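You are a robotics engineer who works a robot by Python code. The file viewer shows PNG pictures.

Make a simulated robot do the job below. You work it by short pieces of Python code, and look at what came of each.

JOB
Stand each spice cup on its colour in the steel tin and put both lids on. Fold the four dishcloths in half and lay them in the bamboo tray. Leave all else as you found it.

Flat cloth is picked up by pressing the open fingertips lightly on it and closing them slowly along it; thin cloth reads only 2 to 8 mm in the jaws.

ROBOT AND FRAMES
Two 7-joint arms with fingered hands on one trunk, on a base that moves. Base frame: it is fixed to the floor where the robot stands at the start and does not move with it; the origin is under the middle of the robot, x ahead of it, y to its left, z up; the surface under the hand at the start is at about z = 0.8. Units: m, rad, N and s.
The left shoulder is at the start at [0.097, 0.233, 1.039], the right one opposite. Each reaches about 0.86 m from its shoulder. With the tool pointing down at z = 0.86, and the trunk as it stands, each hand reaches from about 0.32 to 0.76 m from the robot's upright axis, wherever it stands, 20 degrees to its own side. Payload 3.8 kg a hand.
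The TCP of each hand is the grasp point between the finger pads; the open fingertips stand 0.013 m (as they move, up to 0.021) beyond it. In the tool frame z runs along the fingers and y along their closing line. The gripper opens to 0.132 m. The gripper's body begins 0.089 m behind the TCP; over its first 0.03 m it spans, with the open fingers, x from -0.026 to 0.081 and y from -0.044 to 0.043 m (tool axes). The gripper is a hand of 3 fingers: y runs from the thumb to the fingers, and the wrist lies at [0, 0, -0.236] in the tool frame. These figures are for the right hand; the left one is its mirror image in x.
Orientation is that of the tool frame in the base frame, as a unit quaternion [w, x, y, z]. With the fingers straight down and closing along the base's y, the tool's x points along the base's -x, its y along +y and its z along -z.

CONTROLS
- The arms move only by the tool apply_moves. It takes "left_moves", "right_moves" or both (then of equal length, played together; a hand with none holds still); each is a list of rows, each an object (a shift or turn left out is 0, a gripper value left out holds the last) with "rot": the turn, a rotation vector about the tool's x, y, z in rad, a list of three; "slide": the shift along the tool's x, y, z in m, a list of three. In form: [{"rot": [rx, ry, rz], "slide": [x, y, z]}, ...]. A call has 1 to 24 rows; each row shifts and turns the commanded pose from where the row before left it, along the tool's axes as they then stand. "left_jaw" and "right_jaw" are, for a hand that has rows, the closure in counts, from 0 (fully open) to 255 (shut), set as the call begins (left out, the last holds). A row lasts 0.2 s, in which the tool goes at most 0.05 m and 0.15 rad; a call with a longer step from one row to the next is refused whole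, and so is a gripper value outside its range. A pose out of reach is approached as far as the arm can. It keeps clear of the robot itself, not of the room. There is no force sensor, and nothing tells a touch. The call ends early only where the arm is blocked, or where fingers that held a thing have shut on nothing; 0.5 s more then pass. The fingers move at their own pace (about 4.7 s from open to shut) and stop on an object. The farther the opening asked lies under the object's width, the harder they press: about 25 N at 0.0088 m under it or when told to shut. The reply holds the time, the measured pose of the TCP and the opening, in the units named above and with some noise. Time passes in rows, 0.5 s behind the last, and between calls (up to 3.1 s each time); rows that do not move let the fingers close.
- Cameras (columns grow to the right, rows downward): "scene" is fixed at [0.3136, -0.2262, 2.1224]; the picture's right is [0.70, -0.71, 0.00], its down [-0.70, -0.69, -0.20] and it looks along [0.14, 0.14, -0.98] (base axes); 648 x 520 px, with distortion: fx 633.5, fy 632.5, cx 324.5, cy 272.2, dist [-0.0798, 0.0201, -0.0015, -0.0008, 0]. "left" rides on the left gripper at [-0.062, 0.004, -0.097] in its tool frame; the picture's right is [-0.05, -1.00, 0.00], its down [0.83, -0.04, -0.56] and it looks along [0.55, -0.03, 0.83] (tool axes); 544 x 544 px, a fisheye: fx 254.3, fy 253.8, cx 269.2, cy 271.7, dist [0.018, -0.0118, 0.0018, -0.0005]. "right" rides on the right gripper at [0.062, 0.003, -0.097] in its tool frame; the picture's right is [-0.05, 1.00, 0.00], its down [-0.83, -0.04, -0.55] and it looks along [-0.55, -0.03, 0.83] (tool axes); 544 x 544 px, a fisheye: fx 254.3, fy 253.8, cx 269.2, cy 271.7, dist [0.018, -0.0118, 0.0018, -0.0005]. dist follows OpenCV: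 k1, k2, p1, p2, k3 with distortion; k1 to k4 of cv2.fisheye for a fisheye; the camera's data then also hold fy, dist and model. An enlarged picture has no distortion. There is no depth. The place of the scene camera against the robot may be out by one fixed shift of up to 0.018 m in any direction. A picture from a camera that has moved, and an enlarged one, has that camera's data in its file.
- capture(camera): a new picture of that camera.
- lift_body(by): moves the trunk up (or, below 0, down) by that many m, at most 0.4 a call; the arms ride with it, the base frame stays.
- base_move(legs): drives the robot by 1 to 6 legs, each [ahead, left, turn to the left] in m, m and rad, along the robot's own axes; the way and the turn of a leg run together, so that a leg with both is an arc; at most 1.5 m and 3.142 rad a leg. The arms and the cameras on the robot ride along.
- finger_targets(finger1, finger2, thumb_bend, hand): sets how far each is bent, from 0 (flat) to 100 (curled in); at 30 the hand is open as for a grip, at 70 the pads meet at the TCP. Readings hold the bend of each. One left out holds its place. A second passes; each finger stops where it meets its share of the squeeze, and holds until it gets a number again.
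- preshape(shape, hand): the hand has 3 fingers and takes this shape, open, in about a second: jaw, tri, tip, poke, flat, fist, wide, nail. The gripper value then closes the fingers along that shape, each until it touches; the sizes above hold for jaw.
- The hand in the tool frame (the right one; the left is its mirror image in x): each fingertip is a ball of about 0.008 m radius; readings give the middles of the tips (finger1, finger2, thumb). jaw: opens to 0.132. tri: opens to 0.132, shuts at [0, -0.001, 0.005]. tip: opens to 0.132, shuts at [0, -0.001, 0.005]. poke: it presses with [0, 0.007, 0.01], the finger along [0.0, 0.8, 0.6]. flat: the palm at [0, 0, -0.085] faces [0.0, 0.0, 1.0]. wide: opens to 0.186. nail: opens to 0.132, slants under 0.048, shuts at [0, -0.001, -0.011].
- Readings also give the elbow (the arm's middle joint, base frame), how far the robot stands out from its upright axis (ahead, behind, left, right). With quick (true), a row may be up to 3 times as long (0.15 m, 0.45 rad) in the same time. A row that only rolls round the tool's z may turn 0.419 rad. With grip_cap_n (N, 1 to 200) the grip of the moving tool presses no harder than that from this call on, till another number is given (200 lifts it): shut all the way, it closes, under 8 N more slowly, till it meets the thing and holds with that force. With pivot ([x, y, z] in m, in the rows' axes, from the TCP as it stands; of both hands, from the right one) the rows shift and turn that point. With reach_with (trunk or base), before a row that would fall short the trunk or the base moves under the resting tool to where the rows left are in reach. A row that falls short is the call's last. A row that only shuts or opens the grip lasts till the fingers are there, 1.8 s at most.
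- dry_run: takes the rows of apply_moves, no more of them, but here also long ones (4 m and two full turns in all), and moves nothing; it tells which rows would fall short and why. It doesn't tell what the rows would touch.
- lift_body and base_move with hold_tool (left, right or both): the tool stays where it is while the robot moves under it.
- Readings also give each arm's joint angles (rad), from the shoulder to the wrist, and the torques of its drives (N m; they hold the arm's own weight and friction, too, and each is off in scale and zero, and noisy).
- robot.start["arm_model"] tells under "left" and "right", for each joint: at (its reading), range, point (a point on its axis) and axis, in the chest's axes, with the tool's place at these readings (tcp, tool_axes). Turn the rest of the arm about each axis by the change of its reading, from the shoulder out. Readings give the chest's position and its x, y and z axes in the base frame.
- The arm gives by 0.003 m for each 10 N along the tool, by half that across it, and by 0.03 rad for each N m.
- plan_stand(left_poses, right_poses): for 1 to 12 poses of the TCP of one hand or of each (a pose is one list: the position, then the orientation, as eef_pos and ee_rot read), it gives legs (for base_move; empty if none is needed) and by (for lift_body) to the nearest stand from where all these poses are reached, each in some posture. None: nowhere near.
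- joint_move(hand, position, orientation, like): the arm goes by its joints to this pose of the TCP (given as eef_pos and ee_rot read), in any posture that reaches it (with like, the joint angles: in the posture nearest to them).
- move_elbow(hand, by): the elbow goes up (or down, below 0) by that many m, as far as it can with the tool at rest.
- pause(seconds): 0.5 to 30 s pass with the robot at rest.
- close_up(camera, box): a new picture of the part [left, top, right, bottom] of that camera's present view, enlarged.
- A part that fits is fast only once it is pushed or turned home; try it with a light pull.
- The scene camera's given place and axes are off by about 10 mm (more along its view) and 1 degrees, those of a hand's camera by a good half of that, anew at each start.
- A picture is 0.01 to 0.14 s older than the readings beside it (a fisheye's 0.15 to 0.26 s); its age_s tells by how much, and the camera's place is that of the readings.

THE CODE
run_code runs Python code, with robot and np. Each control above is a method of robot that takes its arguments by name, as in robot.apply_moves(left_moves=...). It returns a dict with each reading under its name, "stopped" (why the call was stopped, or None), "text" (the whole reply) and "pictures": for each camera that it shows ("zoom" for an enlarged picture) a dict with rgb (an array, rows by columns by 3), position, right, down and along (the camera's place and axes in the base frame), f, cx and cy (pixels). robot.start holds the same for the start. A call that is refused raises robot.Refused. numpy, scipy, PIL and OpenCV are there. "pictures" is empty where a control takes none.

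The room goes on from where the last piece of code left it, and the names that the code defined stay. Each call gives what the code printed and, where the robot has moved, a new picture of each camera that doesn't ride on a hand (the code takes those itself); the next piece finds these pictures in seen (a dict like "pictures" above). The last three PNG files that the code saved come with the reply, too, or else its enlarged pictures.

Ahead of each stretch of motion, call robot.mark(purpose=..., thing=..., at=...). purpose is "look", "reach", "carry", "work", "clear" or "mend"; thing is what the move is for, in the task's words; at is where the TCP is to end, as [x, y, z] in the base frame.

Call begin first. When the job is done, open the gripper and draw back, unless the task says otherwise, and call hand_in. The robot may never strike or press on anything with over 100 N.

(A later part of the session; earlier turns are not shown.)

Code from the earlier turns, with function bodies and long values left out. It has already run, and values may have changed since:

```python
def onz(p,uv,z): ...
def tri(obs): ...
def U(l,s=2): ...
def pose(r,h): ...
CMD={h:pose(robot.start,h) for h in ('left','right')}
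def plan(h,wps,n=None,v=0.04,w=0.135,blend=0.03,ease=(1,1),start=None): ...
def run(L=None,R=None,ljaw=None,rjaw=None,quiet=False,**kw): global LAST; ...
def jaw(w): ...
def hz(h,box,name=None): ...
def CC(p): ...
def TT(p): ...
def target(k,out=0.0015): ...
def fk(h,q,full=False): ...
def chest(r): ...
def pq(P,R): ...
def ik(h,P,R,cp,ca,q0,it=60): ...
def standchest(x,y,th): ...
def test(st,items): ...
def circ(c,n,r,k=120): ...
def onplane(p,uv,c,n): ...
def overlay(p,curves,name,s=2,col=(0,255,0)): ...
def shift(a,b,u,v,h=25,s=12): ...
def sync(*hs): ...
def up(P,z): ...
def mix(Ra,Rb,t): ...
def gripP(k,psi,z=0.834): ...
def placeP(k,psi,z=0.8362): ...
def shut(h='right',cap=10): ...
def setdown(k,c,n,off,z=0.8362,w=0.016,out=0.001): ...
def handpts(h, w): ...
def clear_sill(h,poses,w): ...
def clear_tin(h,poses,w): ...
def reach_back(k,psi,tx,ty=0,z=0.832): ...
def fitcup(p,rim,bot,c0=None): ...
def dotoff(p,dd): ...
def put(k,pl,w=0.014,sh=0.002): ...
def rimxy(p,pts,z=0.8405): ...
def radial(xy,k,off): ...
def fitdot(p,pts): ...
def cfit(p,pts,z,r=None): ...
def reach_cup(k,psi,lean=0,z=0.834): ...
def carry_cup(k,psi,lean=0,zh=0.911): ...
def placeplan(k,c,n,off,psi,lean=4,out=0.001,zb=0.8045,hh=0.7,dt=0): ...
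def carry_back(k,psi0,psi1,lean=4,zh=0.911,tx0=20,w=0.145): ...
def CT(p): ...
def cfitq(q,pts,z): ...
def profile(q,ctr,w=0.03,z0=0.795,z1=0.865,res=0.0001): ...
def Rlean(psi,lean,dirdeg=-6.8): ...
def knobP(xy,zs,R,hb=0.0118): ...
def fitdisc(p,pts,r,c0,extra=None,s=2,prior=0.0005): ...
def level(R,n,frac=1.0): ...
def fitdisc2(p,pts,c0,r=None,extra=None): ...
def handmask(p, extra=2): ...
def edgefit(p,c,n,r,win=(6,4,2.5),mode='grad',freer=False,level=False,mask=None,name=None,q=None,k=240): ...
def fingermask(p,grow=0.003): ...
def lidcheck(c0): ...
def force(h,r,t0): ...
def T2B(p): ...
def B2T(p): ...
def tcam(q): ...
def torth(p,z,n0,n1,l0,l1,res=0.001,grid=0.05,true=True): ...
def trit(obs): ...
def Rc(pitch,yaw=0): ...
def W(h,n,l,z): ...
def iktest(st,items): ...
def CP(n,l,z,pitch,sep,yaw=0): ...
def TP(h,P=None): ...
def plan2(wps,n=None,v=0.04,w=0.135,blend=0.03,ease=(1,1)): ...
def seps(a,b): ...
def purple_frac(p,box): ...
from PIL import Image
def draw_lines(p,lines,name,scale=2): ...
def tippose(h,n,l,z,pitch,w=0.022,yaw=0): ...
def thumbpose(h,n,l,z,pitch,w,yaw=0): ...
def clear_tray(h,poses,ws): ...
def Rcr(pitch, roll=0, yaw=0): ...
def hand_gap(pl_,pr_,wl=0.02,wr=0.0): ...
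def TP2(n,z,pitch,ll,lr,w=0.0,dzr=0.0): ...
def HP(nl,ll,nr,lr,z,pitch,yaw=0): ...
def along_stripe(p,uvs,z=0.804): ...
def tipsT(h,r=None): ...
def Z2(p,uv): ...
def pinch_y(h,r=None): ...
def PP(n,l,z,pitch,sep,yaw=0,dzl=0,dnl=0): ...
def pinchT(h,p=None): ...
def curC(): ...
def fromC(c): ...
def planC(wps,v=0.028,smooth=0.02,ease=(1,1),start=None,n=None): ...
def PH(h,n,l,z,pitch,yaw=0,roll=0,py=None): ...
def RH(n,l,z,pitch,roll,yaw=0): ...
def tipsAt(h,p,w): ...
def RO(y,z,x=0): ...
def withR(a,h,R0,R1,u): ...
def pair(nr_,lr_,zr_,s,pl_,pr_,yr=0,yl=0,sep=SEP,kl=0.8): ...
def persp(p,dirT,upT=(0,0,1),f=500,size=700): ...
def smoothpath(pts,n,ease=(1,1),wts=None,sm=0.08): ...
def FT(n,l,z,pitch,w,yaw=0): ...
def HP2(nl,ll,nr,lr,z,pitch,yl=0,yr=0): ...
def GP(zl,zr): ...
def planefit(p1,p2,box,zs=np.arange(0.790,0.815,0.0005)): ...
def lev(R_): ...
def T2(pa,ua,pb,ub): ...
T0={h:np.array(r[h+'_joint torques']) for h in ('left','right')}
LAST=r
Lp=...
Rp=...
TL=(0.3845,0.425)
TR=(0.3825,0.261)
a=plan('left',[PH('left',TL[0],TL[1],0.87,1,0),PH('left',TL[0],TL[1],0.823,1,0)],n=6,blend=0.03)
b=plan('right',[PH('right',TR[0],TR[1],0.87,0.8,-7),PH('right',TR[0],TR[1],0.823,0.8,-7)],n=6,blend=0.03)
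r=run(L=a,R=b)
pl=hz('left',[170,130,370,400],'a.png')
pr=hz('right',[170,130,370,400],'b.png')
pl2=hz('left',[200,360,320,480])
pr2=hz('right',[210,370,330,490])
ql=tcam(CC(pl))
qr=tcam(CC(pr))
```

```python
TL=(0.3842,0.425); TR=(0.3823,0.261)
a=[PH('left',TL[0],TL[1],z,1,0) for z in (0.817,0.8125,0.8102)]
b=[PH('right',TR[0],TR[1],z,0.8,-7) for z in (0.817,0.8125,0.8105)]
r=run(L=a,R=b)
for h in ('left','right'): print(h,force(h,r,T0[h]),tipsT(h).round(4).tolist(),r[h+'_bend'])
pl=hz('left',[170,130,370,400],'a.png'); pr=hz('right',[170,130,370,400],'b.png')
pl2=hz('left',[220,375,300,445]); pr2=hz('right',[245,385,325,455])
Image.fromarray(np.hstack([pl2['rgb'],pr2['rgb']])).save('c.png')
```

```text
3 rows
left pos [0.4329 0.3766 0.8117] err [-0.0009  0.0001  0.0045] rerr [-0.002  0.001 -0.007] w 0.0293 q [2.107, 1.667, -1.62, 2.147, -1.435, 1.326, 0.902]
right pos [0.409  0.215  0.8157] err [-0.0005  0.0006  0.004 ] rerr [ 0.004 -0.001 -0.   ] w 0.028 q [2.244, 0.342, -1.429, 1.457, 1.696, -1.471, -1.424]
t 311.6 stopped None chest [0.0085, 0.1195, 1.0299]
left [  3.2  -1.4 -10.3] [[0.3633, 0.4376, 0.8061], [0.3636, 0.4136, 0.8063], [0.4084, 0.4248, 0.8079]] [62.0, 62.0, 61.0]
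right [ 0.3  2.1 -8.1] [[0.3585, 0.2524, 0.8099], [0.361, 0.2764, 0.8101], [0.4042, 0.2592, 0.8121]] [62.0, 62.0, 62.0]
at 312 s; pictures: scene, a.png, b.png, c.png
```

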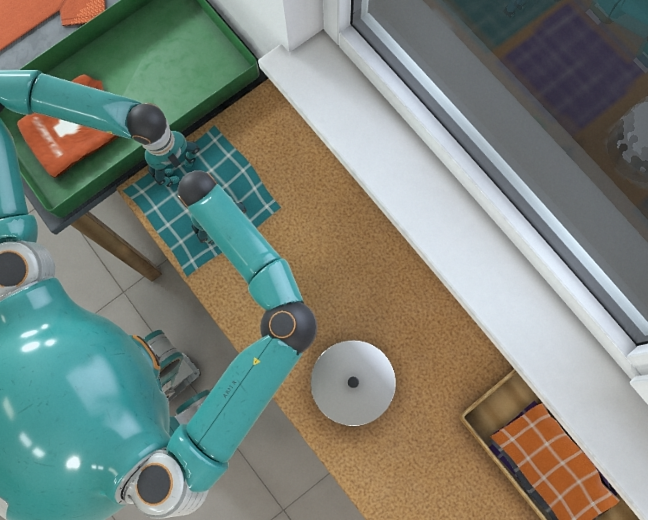

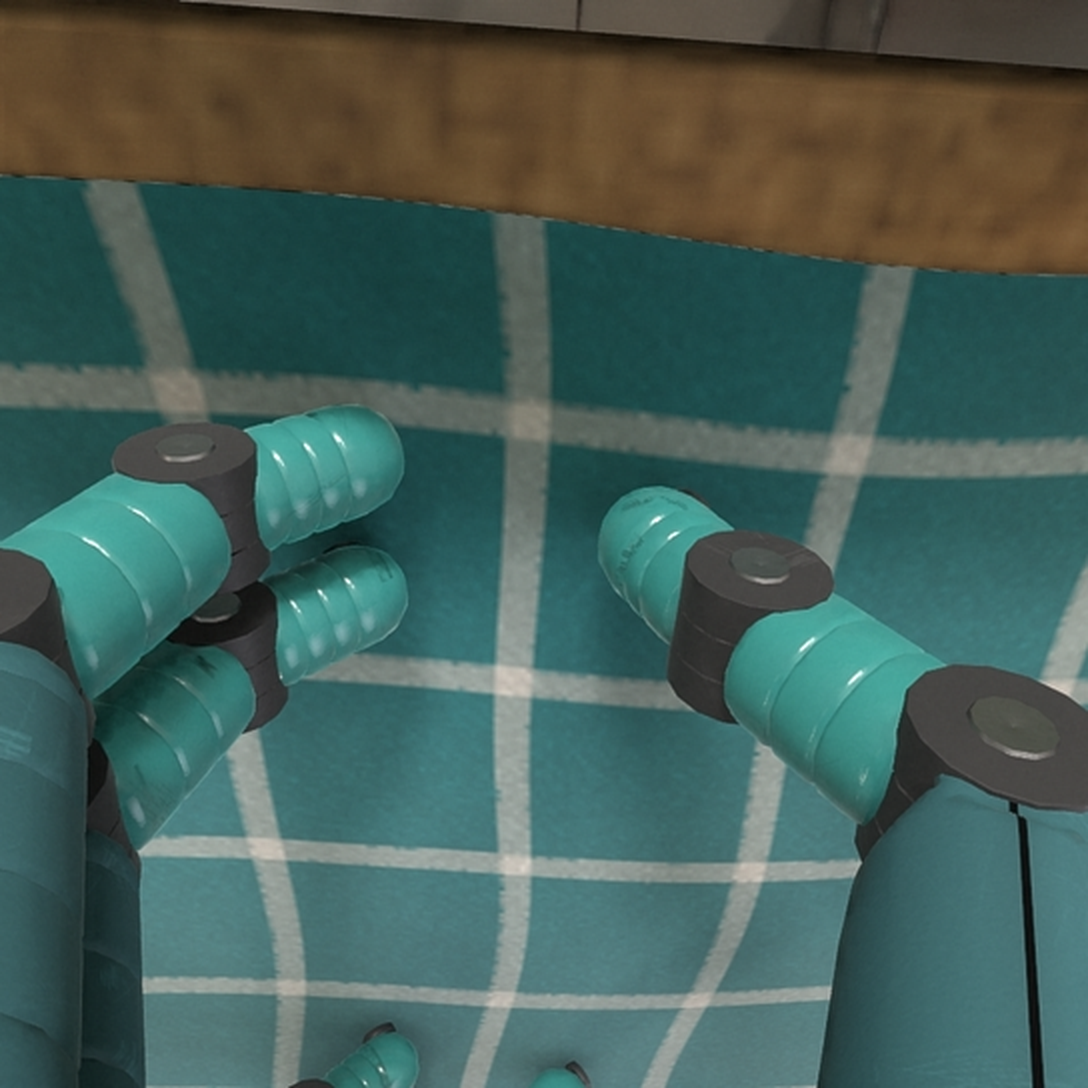

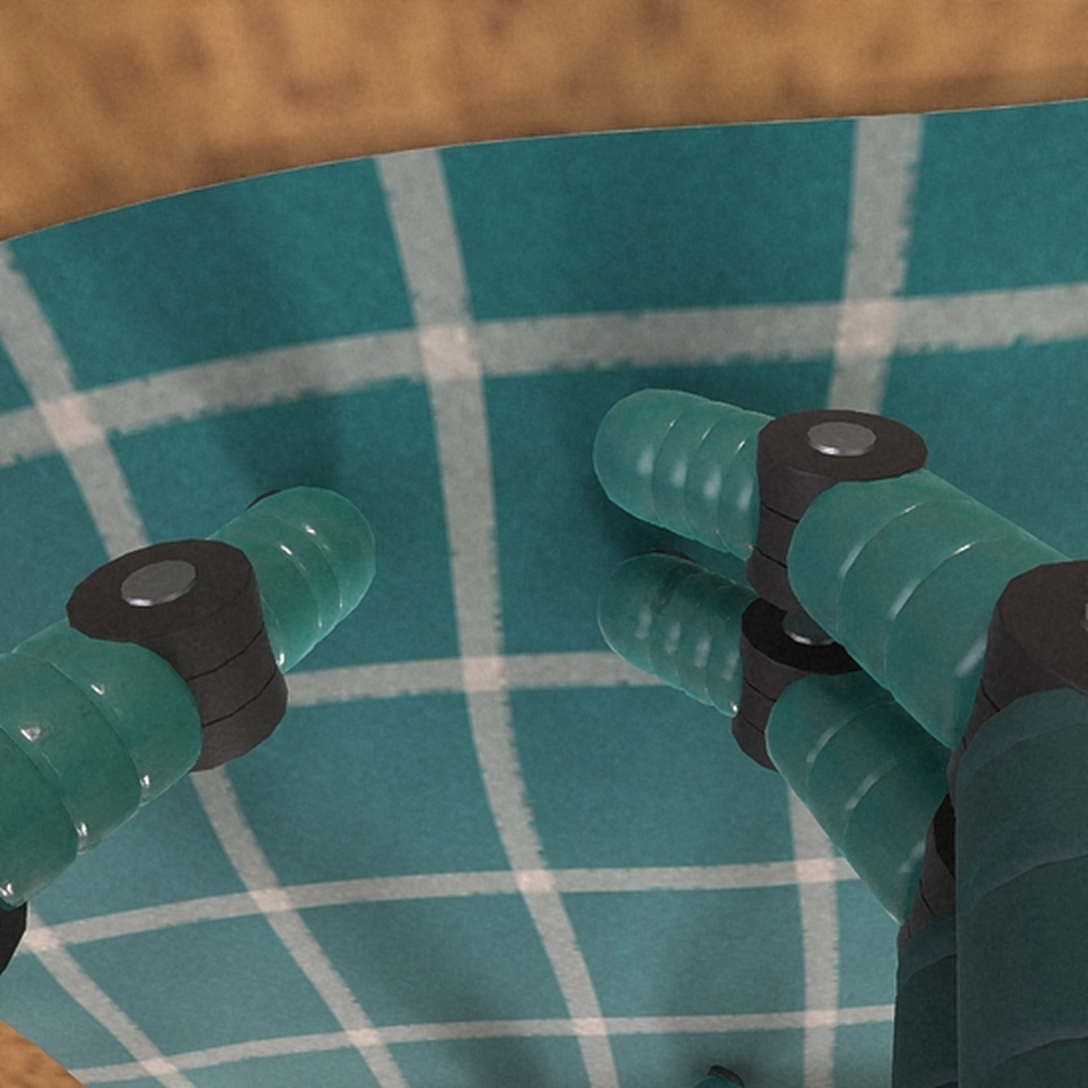

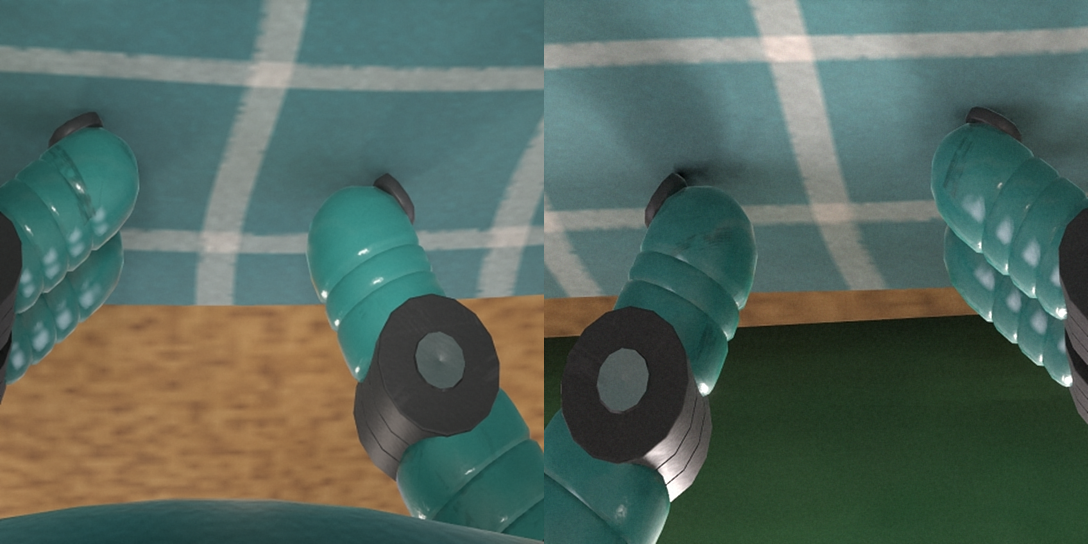

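```python
import cv2
def tipshift(A,B,c,rad=22):
    g=lambda im: cv2.GaussianBlur(cv2.cvtColor(im,cv2.COLOR_RGB2GRAY).astype(np.float32),(0,0),0.8)
    A,B=g(A),g(B); hp=lambda x: x-cv2.GaussianBlur(x,(0,0),4); A,B=hp(A),hp(B)
    x,y=int(c[0]/2),int(c[1]/2); T=A[y-rad:y+rad,x-rad:x+rad]; S_=B[y-rad-6:y+rad+6,x-rad-6:x+rad+6]
    T=cv2.resize(T,None,fx=8,fy=8,interpolation=cv2.INTER_CUBIC); S_=cv2.resize(S_,None,fx=8,fy=8,interpolation=cv2.INTER_CUBIC)
    m=cv2.matchTemplate(S_,T,cv2.TM_CCOEFF_NORMED); _,v,_,l=cv2.minMaxLoc(m)
    return ((np.array(l)/8-6)*2).round(2).tolist(),round(v,2)
for nm,A,B,cs in (('L',ql['rgb'],pl['rgb'],{'outer':(330,475),'inner':(335,610),'thumb':(660,555),'outer knuckle':(185,465),'thumb knuckle':(760,580)}),('R',qr['rgb'],pr['rgb'],{'outer':(680,465),'inner':(680,630),'thumb':(300,560),'outer knuckle':(843,455),'thumb knuckle':(160,600)})):
    for k,c in cs.items(): print(nm,k,tipshift(A,B,c,18))
```

```text
L outer ([1.5, 1.0], 0.99)
L inner ([0.5, 1.5], 0.98)
L thumb ([0.0, 0.0], 0.99)
L outer knuckle ([0.75, 0.25], 0.98)
L thumb knuckle ([0.0, 0.0], 0.98)
R outer ([-3.75, 1.5], 0.98)
R inner ([-2.5, 2.25], 0.95)
R thumb ([0.0, 0.0], 0.98)
R outer knuckle ([-3.0, 0.5], 0.98)
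R thumb knuckle ([0.0, 0.0], 0.99)
at 312 s; pictures: none, as the robot has not moved
```

```python
r=run(L=[PH('left',TL[0],TL[1],0.8099,0.35,0)],R=[PH('right',TR[0],TR[1],0.8100,-0.1,-7)])
for h in ('left','right'): print(h,force(h,r,T0[h]),tipsT(h).round(4).tolist(),r[h+'_bend'],lev(pose(r,h)[1]))
pl=hz('left',[170,130,370,400]); pr=hz('right',[170,130,370,400])
CS={'L':{'outer':(330,475),'inner':(335,610),'thumb':(660,555),'thumb knuckle':(760,580)},'R':{'outer':(680,465),'inner':(680,630),'thumb':(300,560),'thumb knuckle':(160,600)}}
for nm,A,B in (('L',ql['rgb'],pl['rgb']),('R',qr['rgb'],pr['rgb'])):
    for k,c in CS[nm].items(): print(nm,k,tipshift(A,B,c,18))
pl3=hz('left',[220,375,300,445]); pr3=hz('right',[245,385,325,455])
Image.fromarray(np.vstack([np.hstack([pl2['rgb'],pr2['rgb']]),np.hstack([pl3['rgb'],pr3['rgb']])])).save('c.png')
```

```text
1 rows
left pos [0.4334 0.3765 0.8115] err [-0.0004 -0.      0.0046] rerr [ 0.003  0.003 -0.   ] w 0.0293 q [2.108, 1.656, -1.62, 2.135, -1.426, 1.339, 0.904]
right pos [0.4091 0.2151 0.8154] err [-0.0004  0.0007  0.0042] rerr [ 0.004 -0.001 -0.   ] w 0.028 q [2.239, 0.34, -1.424, 1.443, 1.707, -1.477, -1.438]
t 312.2 stopped None chest [0.0087, 0.1196, 1.0297]
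left [ 2.8 -1.7 -8.8] [[0.3637, 0.4374, 0.8063], [0.3641, 0.4134, 0.8064], [0.4089, 0.425, 0.8074]] [62.0, 62.0, 61.0] (0.15, -0.17)
right [ 1.5  2.5 -7.3] [[0.3585, 0.2525, 0.8099], [0.361, 0.2765, 0.8101], [0.4042, 0.2594, 0.8115]] [62.0, 62.0, 62.0] (-0.11, -0.23)
L outer ([2.0, 1.75], 0.98)
L inner ([-0.75, 2.75], 0.97)
L thumb ([0.0, 0.0], 1.0)
L thumb knuckle ([-0.25, 0.25], 0.98)
R outer ([-6.75, 2.75], 0.97)
R inner ([-5.5, 4.0], 0.94)
R thumb ([0.0, 0.0], 0.98)
R thumb knuckle ([0.25, 0.0], 0.99)
at 312 s; pictures: scene, c.png
```

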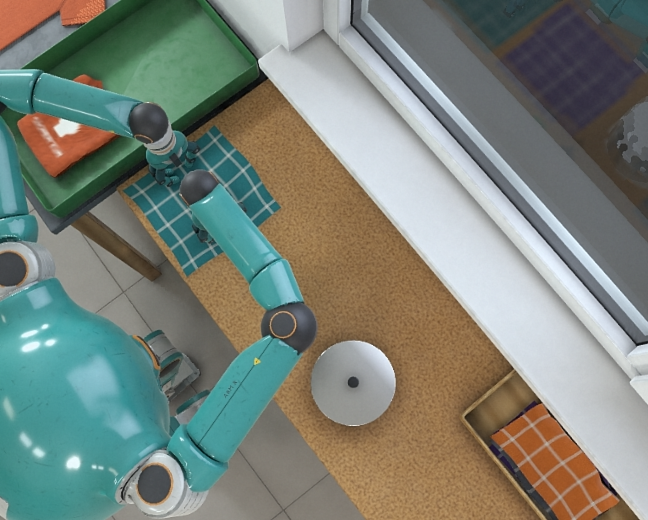

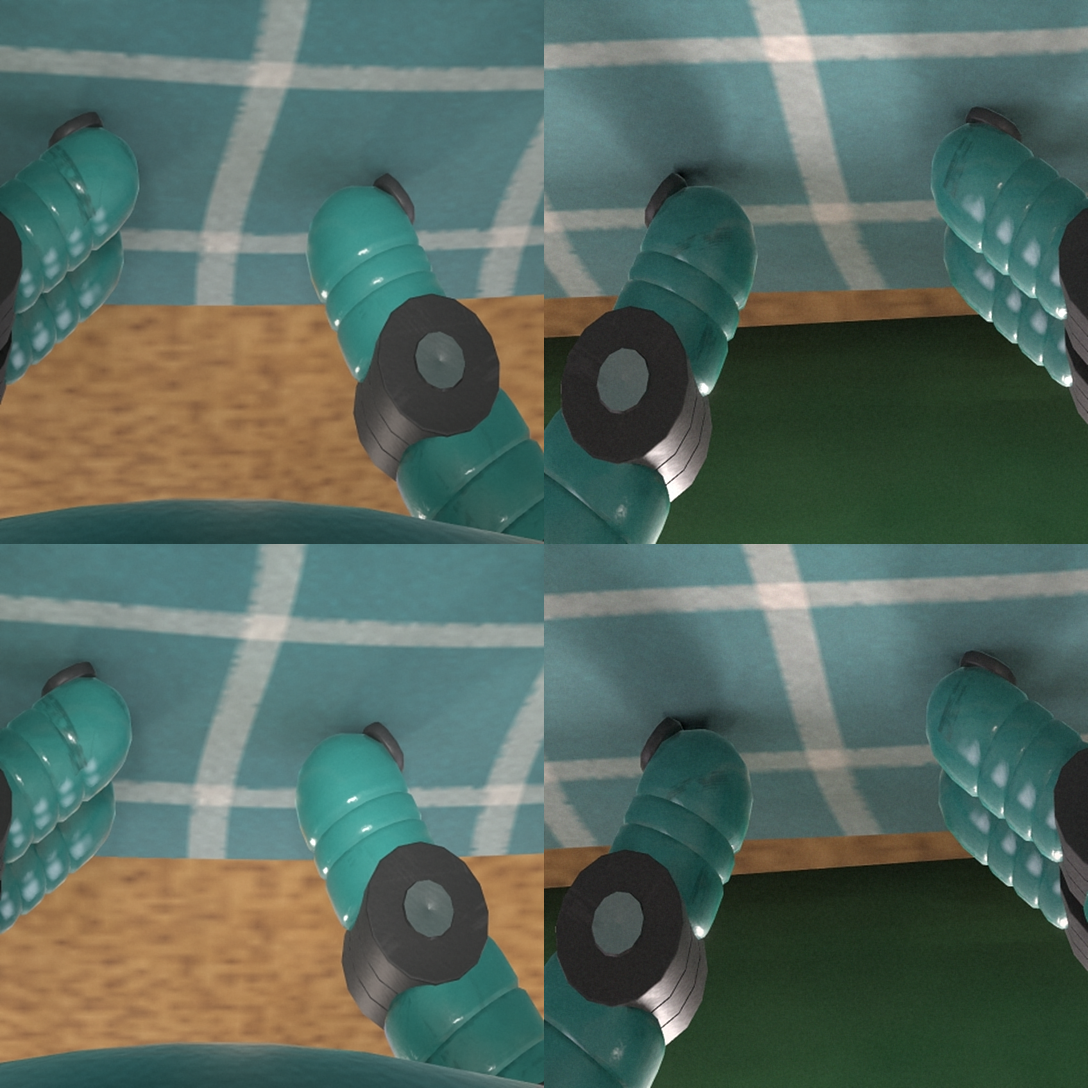

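```python
A=hz('left',[255,385,295,425]); B=hz('left',[215,375,255,415]); C_=hz('right',[190,225,250,285]); D=hz('right',[243,390,283,430])
f=lambda p: np.clip((p['rgb'].astype(float)-20)*1.5,0,255).astype(np.uint8)
Image.fromarray(np.vstack([np.hstack([f(B),f(A)]),np.hstack([f(C_),f(D)])])).save('c.png')
```

```text
at 312 s; pictures: c.png
```

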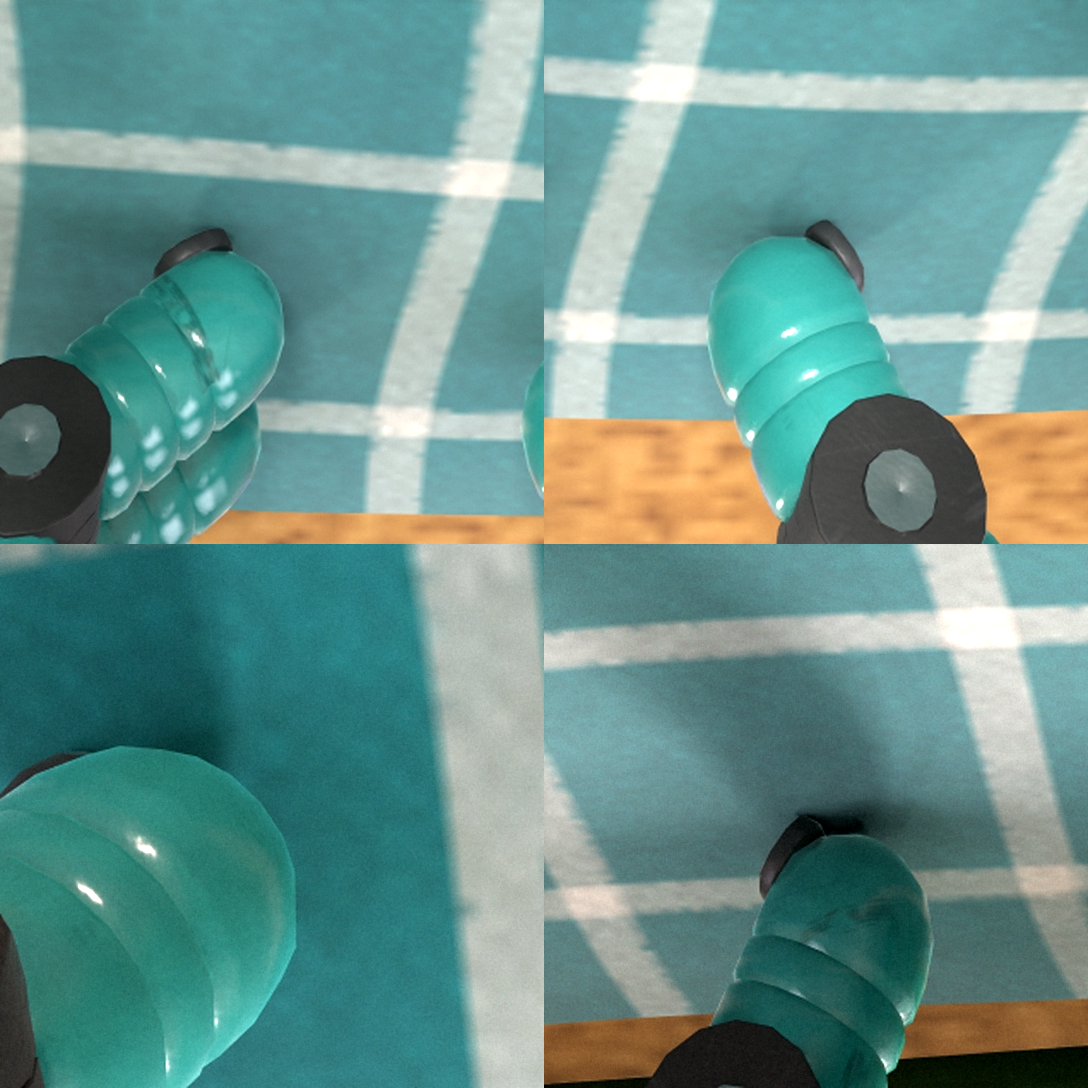

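```python
robot.mark(purpose="work",thing="teal dishcloth (pinch its midline)",at=list(map(float,W('left',TL[0],TL[1],0.8090))))
a=[PH('left',TL[0],TL[1],z,0.35,0) for z in np.linspace(0.8099,0.8090,7)[1:]]
b=[PH('right',TR[0],TR[1],z,-0.6,-7) for z in np.linspace(0.8099,0.8092,7)[1:]]
a+=[a[-1]]*2; b+=[b[-1]]*2
r=run(L=a,R=b,ljaw=255,rjaw=255,grip_cap_n=25)
for h in ('left','right'): print(h,force(h,r,T0[h]),r[h+'_bend'],r[h+'_fingertips'])
pl=hz('left',[170,130,370,400],'a.png'); pr=hz('right',[170,130,370,400],'b.png')
pl3=hz('left',[210,350,310,450]); pr3=hz('right',[235,365,335,465])
Image.fromarray(np.hstack([pl3['rgb'],pr3['rgb']])).save('c.png')
```

```text
8 rows
left pos [0.4319 0.3763 0.8102] err [-0.0019 -0.0002  0.0042] rerr [0.003 0.003 0.001] w 0.0081 q [2.105, 1.656, -1.62, 2.14, -1.429, 1.337, 0.911]
right pos [0.4065 0.2165 0.8141] err [-0.003   0.0021  0.0037] rerr [0.004 0.005 0.005] w 0.0041 q [2.234, 0.337, -1.421, 1.438, 1.716, -1.478, -1.447]
t 314.3 stopped None chest [0.0084, 0.1198, 1.0296]
left [ 3.9 -0.4 -7.3] [65.0, 66.0, 71.0] [[-0.0121, 0.0176, 0.004], [0.0123, 0.015, 0.0042], [-0.0004, 0.0034, 0.0001]]
right [ 4.3 -1.  -6.2] [68.0, 67.0, 70.0] [[0.012, 0.013, 0.0041], [-0.0117, 0.0143, 0.0038], [0.0004, 0.0001, 0.0021]]
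at 314 s; pictures: scene, a.png, b.png, c.png
```

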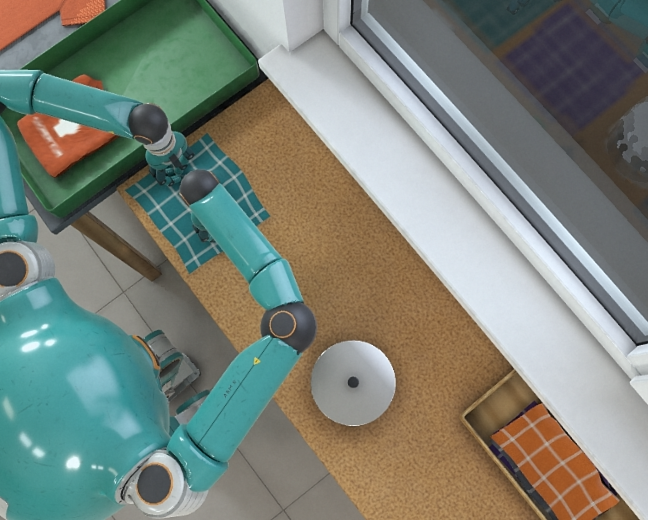

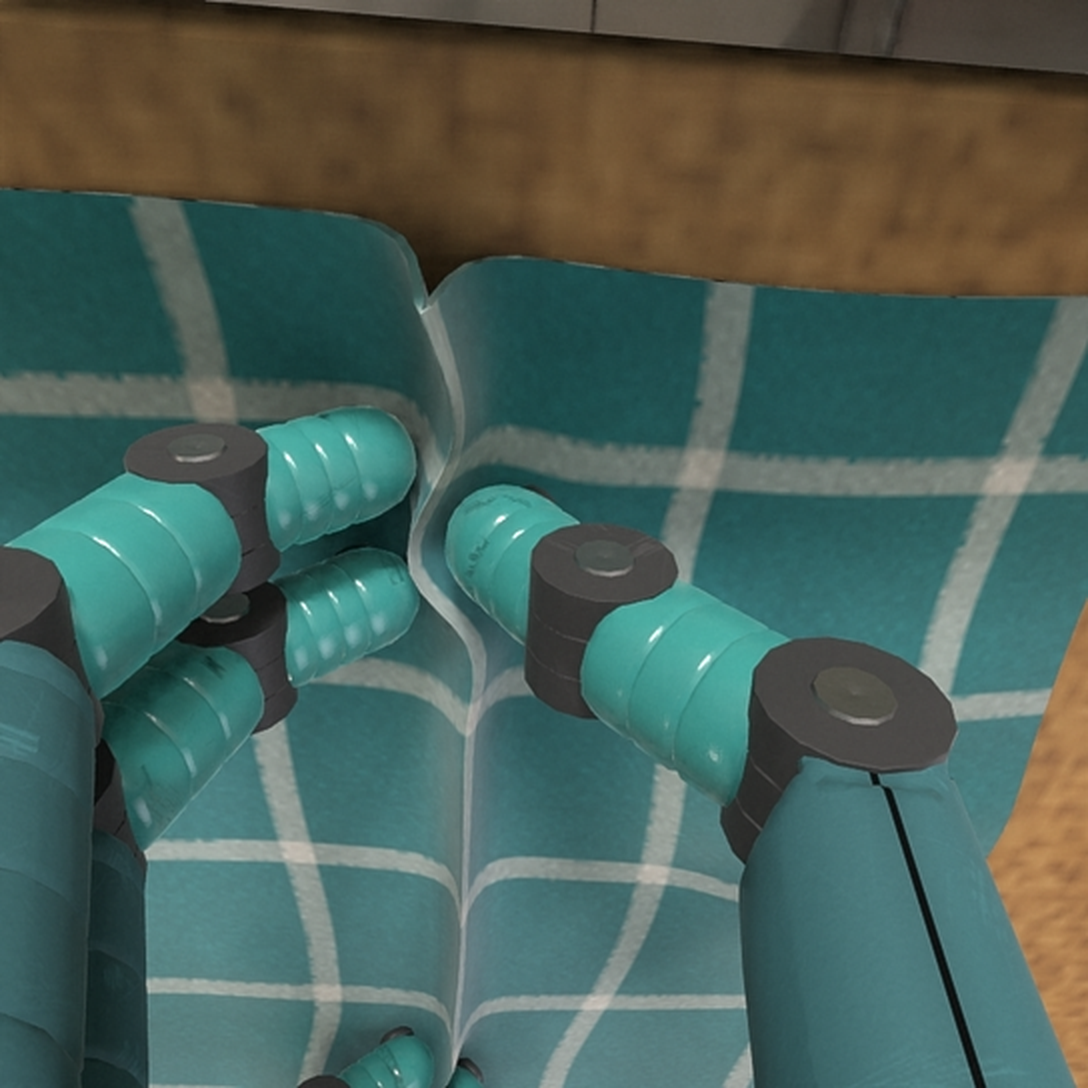

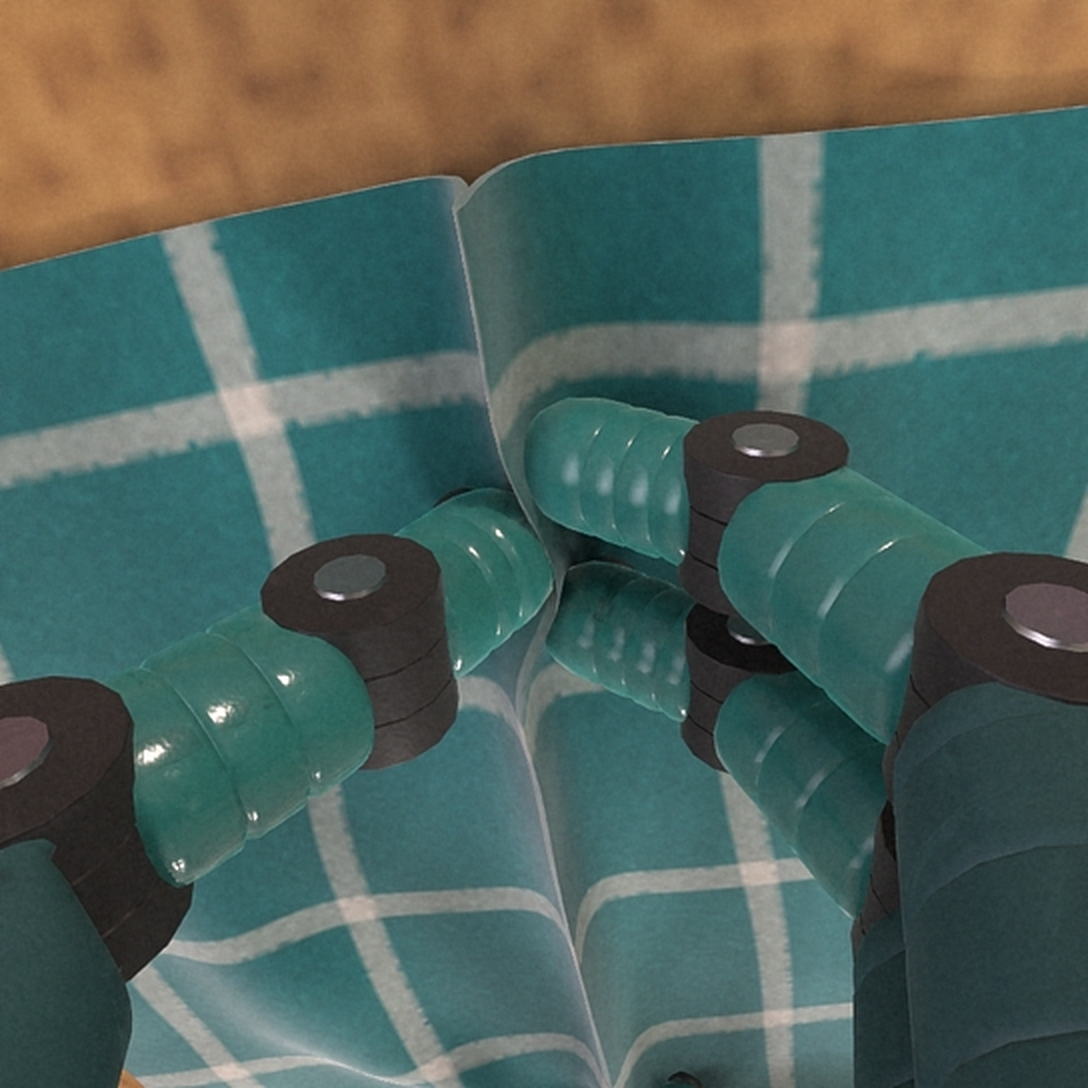

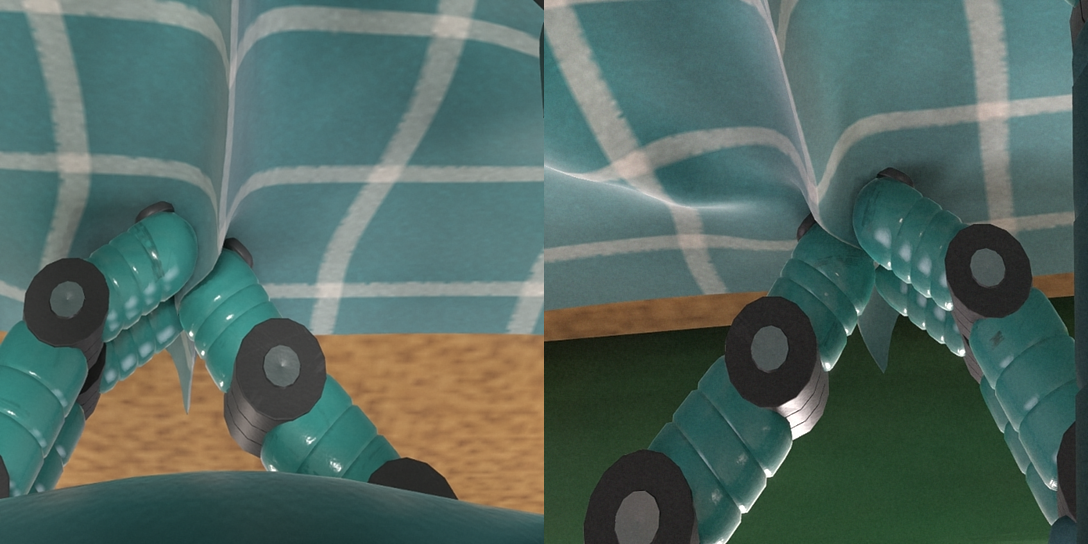

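```python
a=[PH('left',TL[0],TL[1],z,0.35,0) for z in (0.8098,0.8106,0.8110,0.8110)]
b=[PH('right',TR[0],TR[1],z,-0.6,-7) for z in (0.8098,0.8106,0.8110,0.8110)]
r=run(L=a,R=b)
for h in ('left','right'): print(h,force(h,r,T0[h]),r[h+'_bend'],r[h+'_fingertips'])
pl=hz('left',[170,130,370,400],'a.png'); pr=hz('right',[170,130,370,400],'b.png')
```

```text
4 rows
left pos [0.4324 0.3761 0.8104] err [-0.0014 -0.0004  0.0024] rerr [0.002 0.002 0.001] w 0.0073 q [2.105, 1.658, -1.62, 2.142, -1.429, 1.335, 0.911]
right pos [0.4072 0.2167 0.814 ] err [-0.0023  0.0023  0.0018] rerr [0.005 0.003 0.005] w 0.0039 q [2.236, 0.337, -1.421, 1.438, 1.714, -1.478, -1.445]
t 315.3 stopped None chest [0.0089, 0.1198, 1.0296]
left [ 2.6  2.2 -3.5] [65.0, 66.0, 71.0] [[-0.0122, 0.0173, 0.0034], [0.0123, 0.015, 0.0042], [-0.0004, 0.0034, 0.0001]]
right [ 2.4 -0.4 -4.1] [68.0, 67.0, 70.0] [[0.012, 0.013, 0.0041], [-0.0113, 0.0137, 0.0042], [0.0004, 0.0001, 0.0021]]
at 315 s; pictures: scene, a.png, b.png
```

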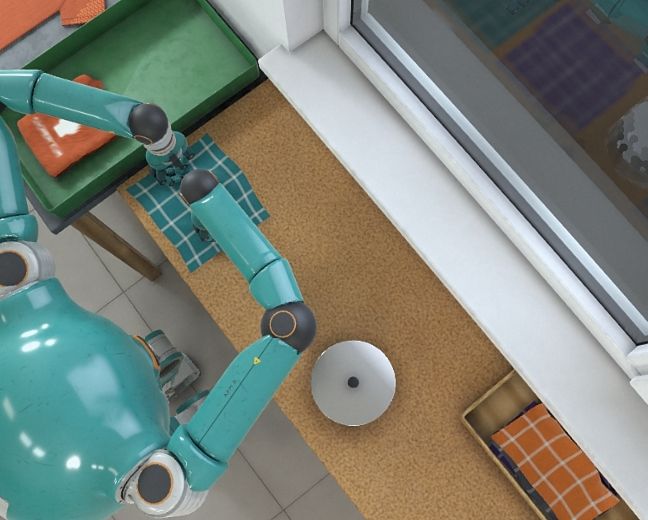

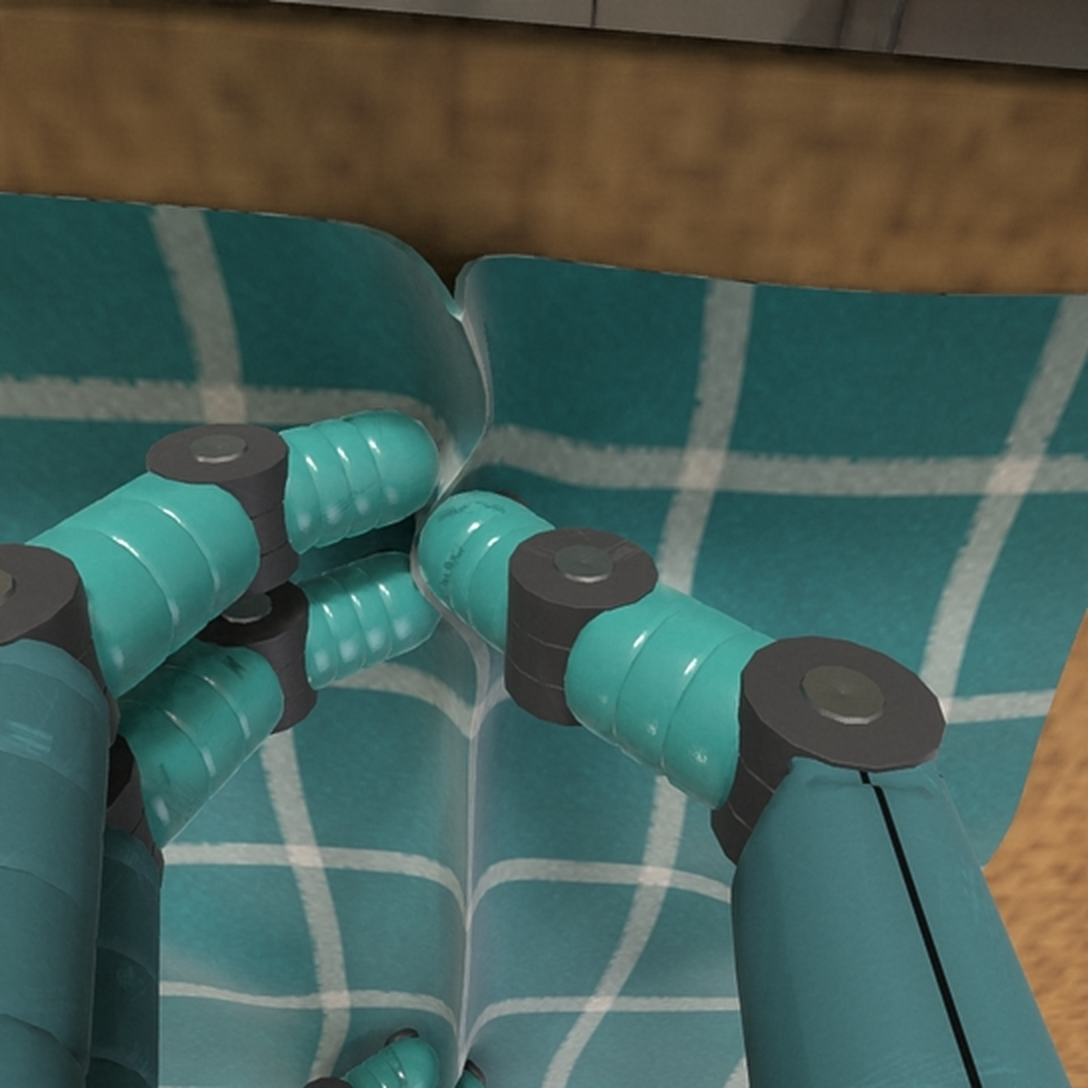

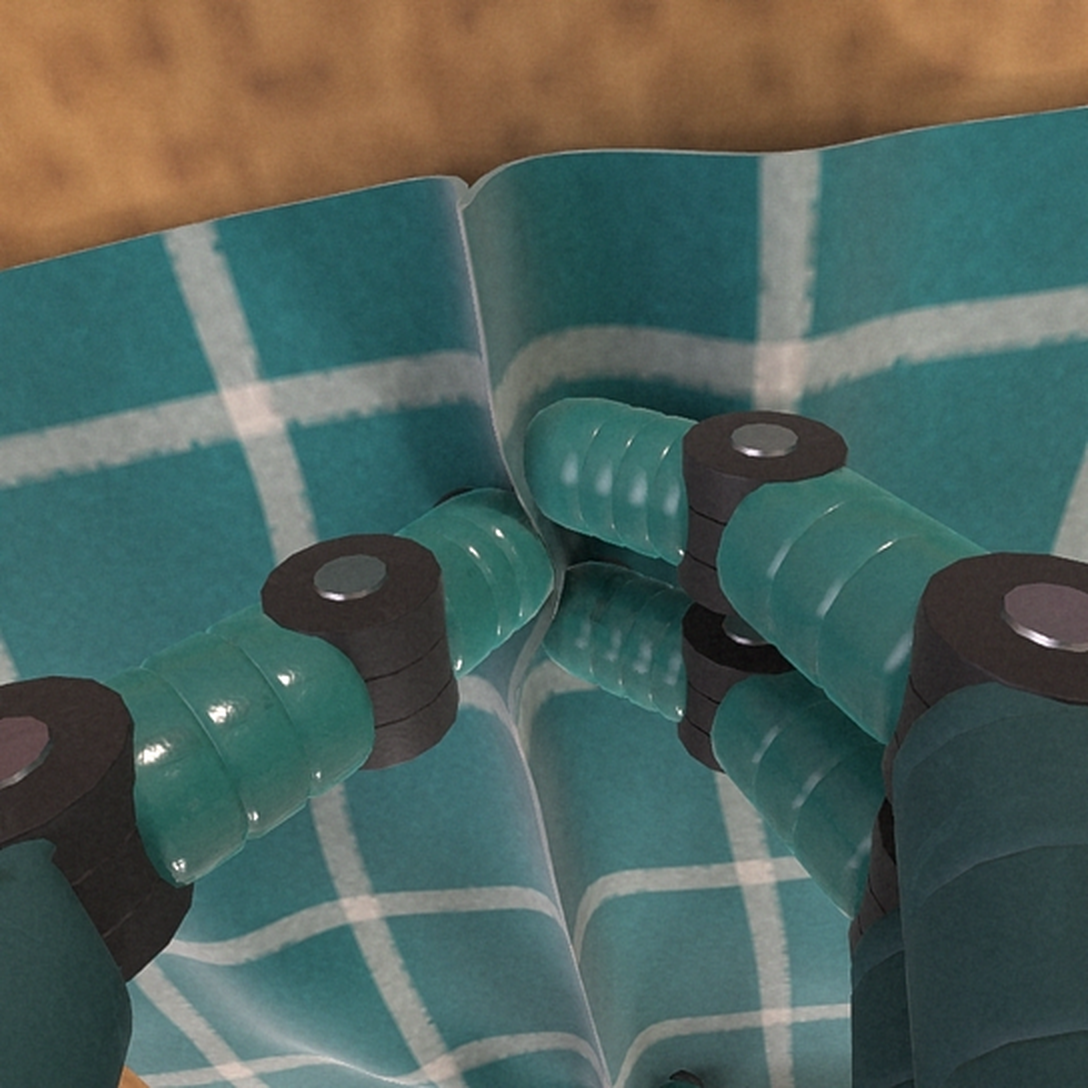

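```python
PY={h:pinch_y(h) for h in ('left','right')}; c=curC(); print(PY,c.round(4))
RL,RR=CMD['left'][1],CMD['right'][1]
a,b,C=planC([(c[0],c[1],0.835,0,0.161,c[5]),(c[0]+0.004,c[1],0.948,0.5,0.161,0.0)],v=0.018,smooth=0.010)
u=np.linspace(0,1,len(a)+1)[1:]*1.3-0.15
a=withR(a,'left',RL,Rc(0.5,0),u); b=withR(b,'right',RR,Rc(0.5,0),u)
print(len(a),C[:,2].round(3))
robot.mark(purpose="work",thing="teal dishcloth (lift by its midline to fold it)",at=list(map(float,a[-1][0])))
r=run(L=a,R=b)
for h in ('left','right'): print(h,r[h+'_gripper_width'],r[h+'_bend'],r[h+'_fingertips'])
pl=hz('left',[150,130,390,470],'a.png'); pr=hz('right',[150,130,390,470],'b.png')
```

```text
{'left': np.float64(0.009774999999999999), 'right': np.float64(0.006725)} [ 0.375   0.3434  0.811  -0.1228  0.1632 -0.0012 -0.0001  0.9455]
9 [0.819 0.835 0.853 0.871 0.89  0.908 0.926 0.941 0.948]
9 rows
left pos [0.4377 0.3747 0.946 ] err [-0.0006 -0.0002  0.0009] rerr [ 0.002 -0.001  0.003] w 0.0062 q [2.328, 1.667, -1.452, 2.016, -1.201, 1.669, 0.866]
right pos [0.4134 0.2173 0.9502] err [0.0002 0.0014 0.0009] rerr [-0.002 -0.002 -0.   ] w 0.0028 q [2.428, 0.358, -1.269, 1.316, 1.845, -1.695, -1.62]
t 317.5 stopped None chest [0.0097, 0.12, 1.0303]
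left 0.0062 [66.0, 66.0, 71.0] [[-0.0119, 0.0148, 0.0038], [0.0123, 0.015, 0.0042], [-0.0004, 0.0034, 0.0001]]
right 0.0028 [69.0, 68.0, 70.0] [[0.0118, 0.0121, 0.0041], [-0.0113, 0.0116, 0.0033], [0.0004, 0.0001, 0.0021]]
at 318 s; pictures: scene, a.png, b.png
```

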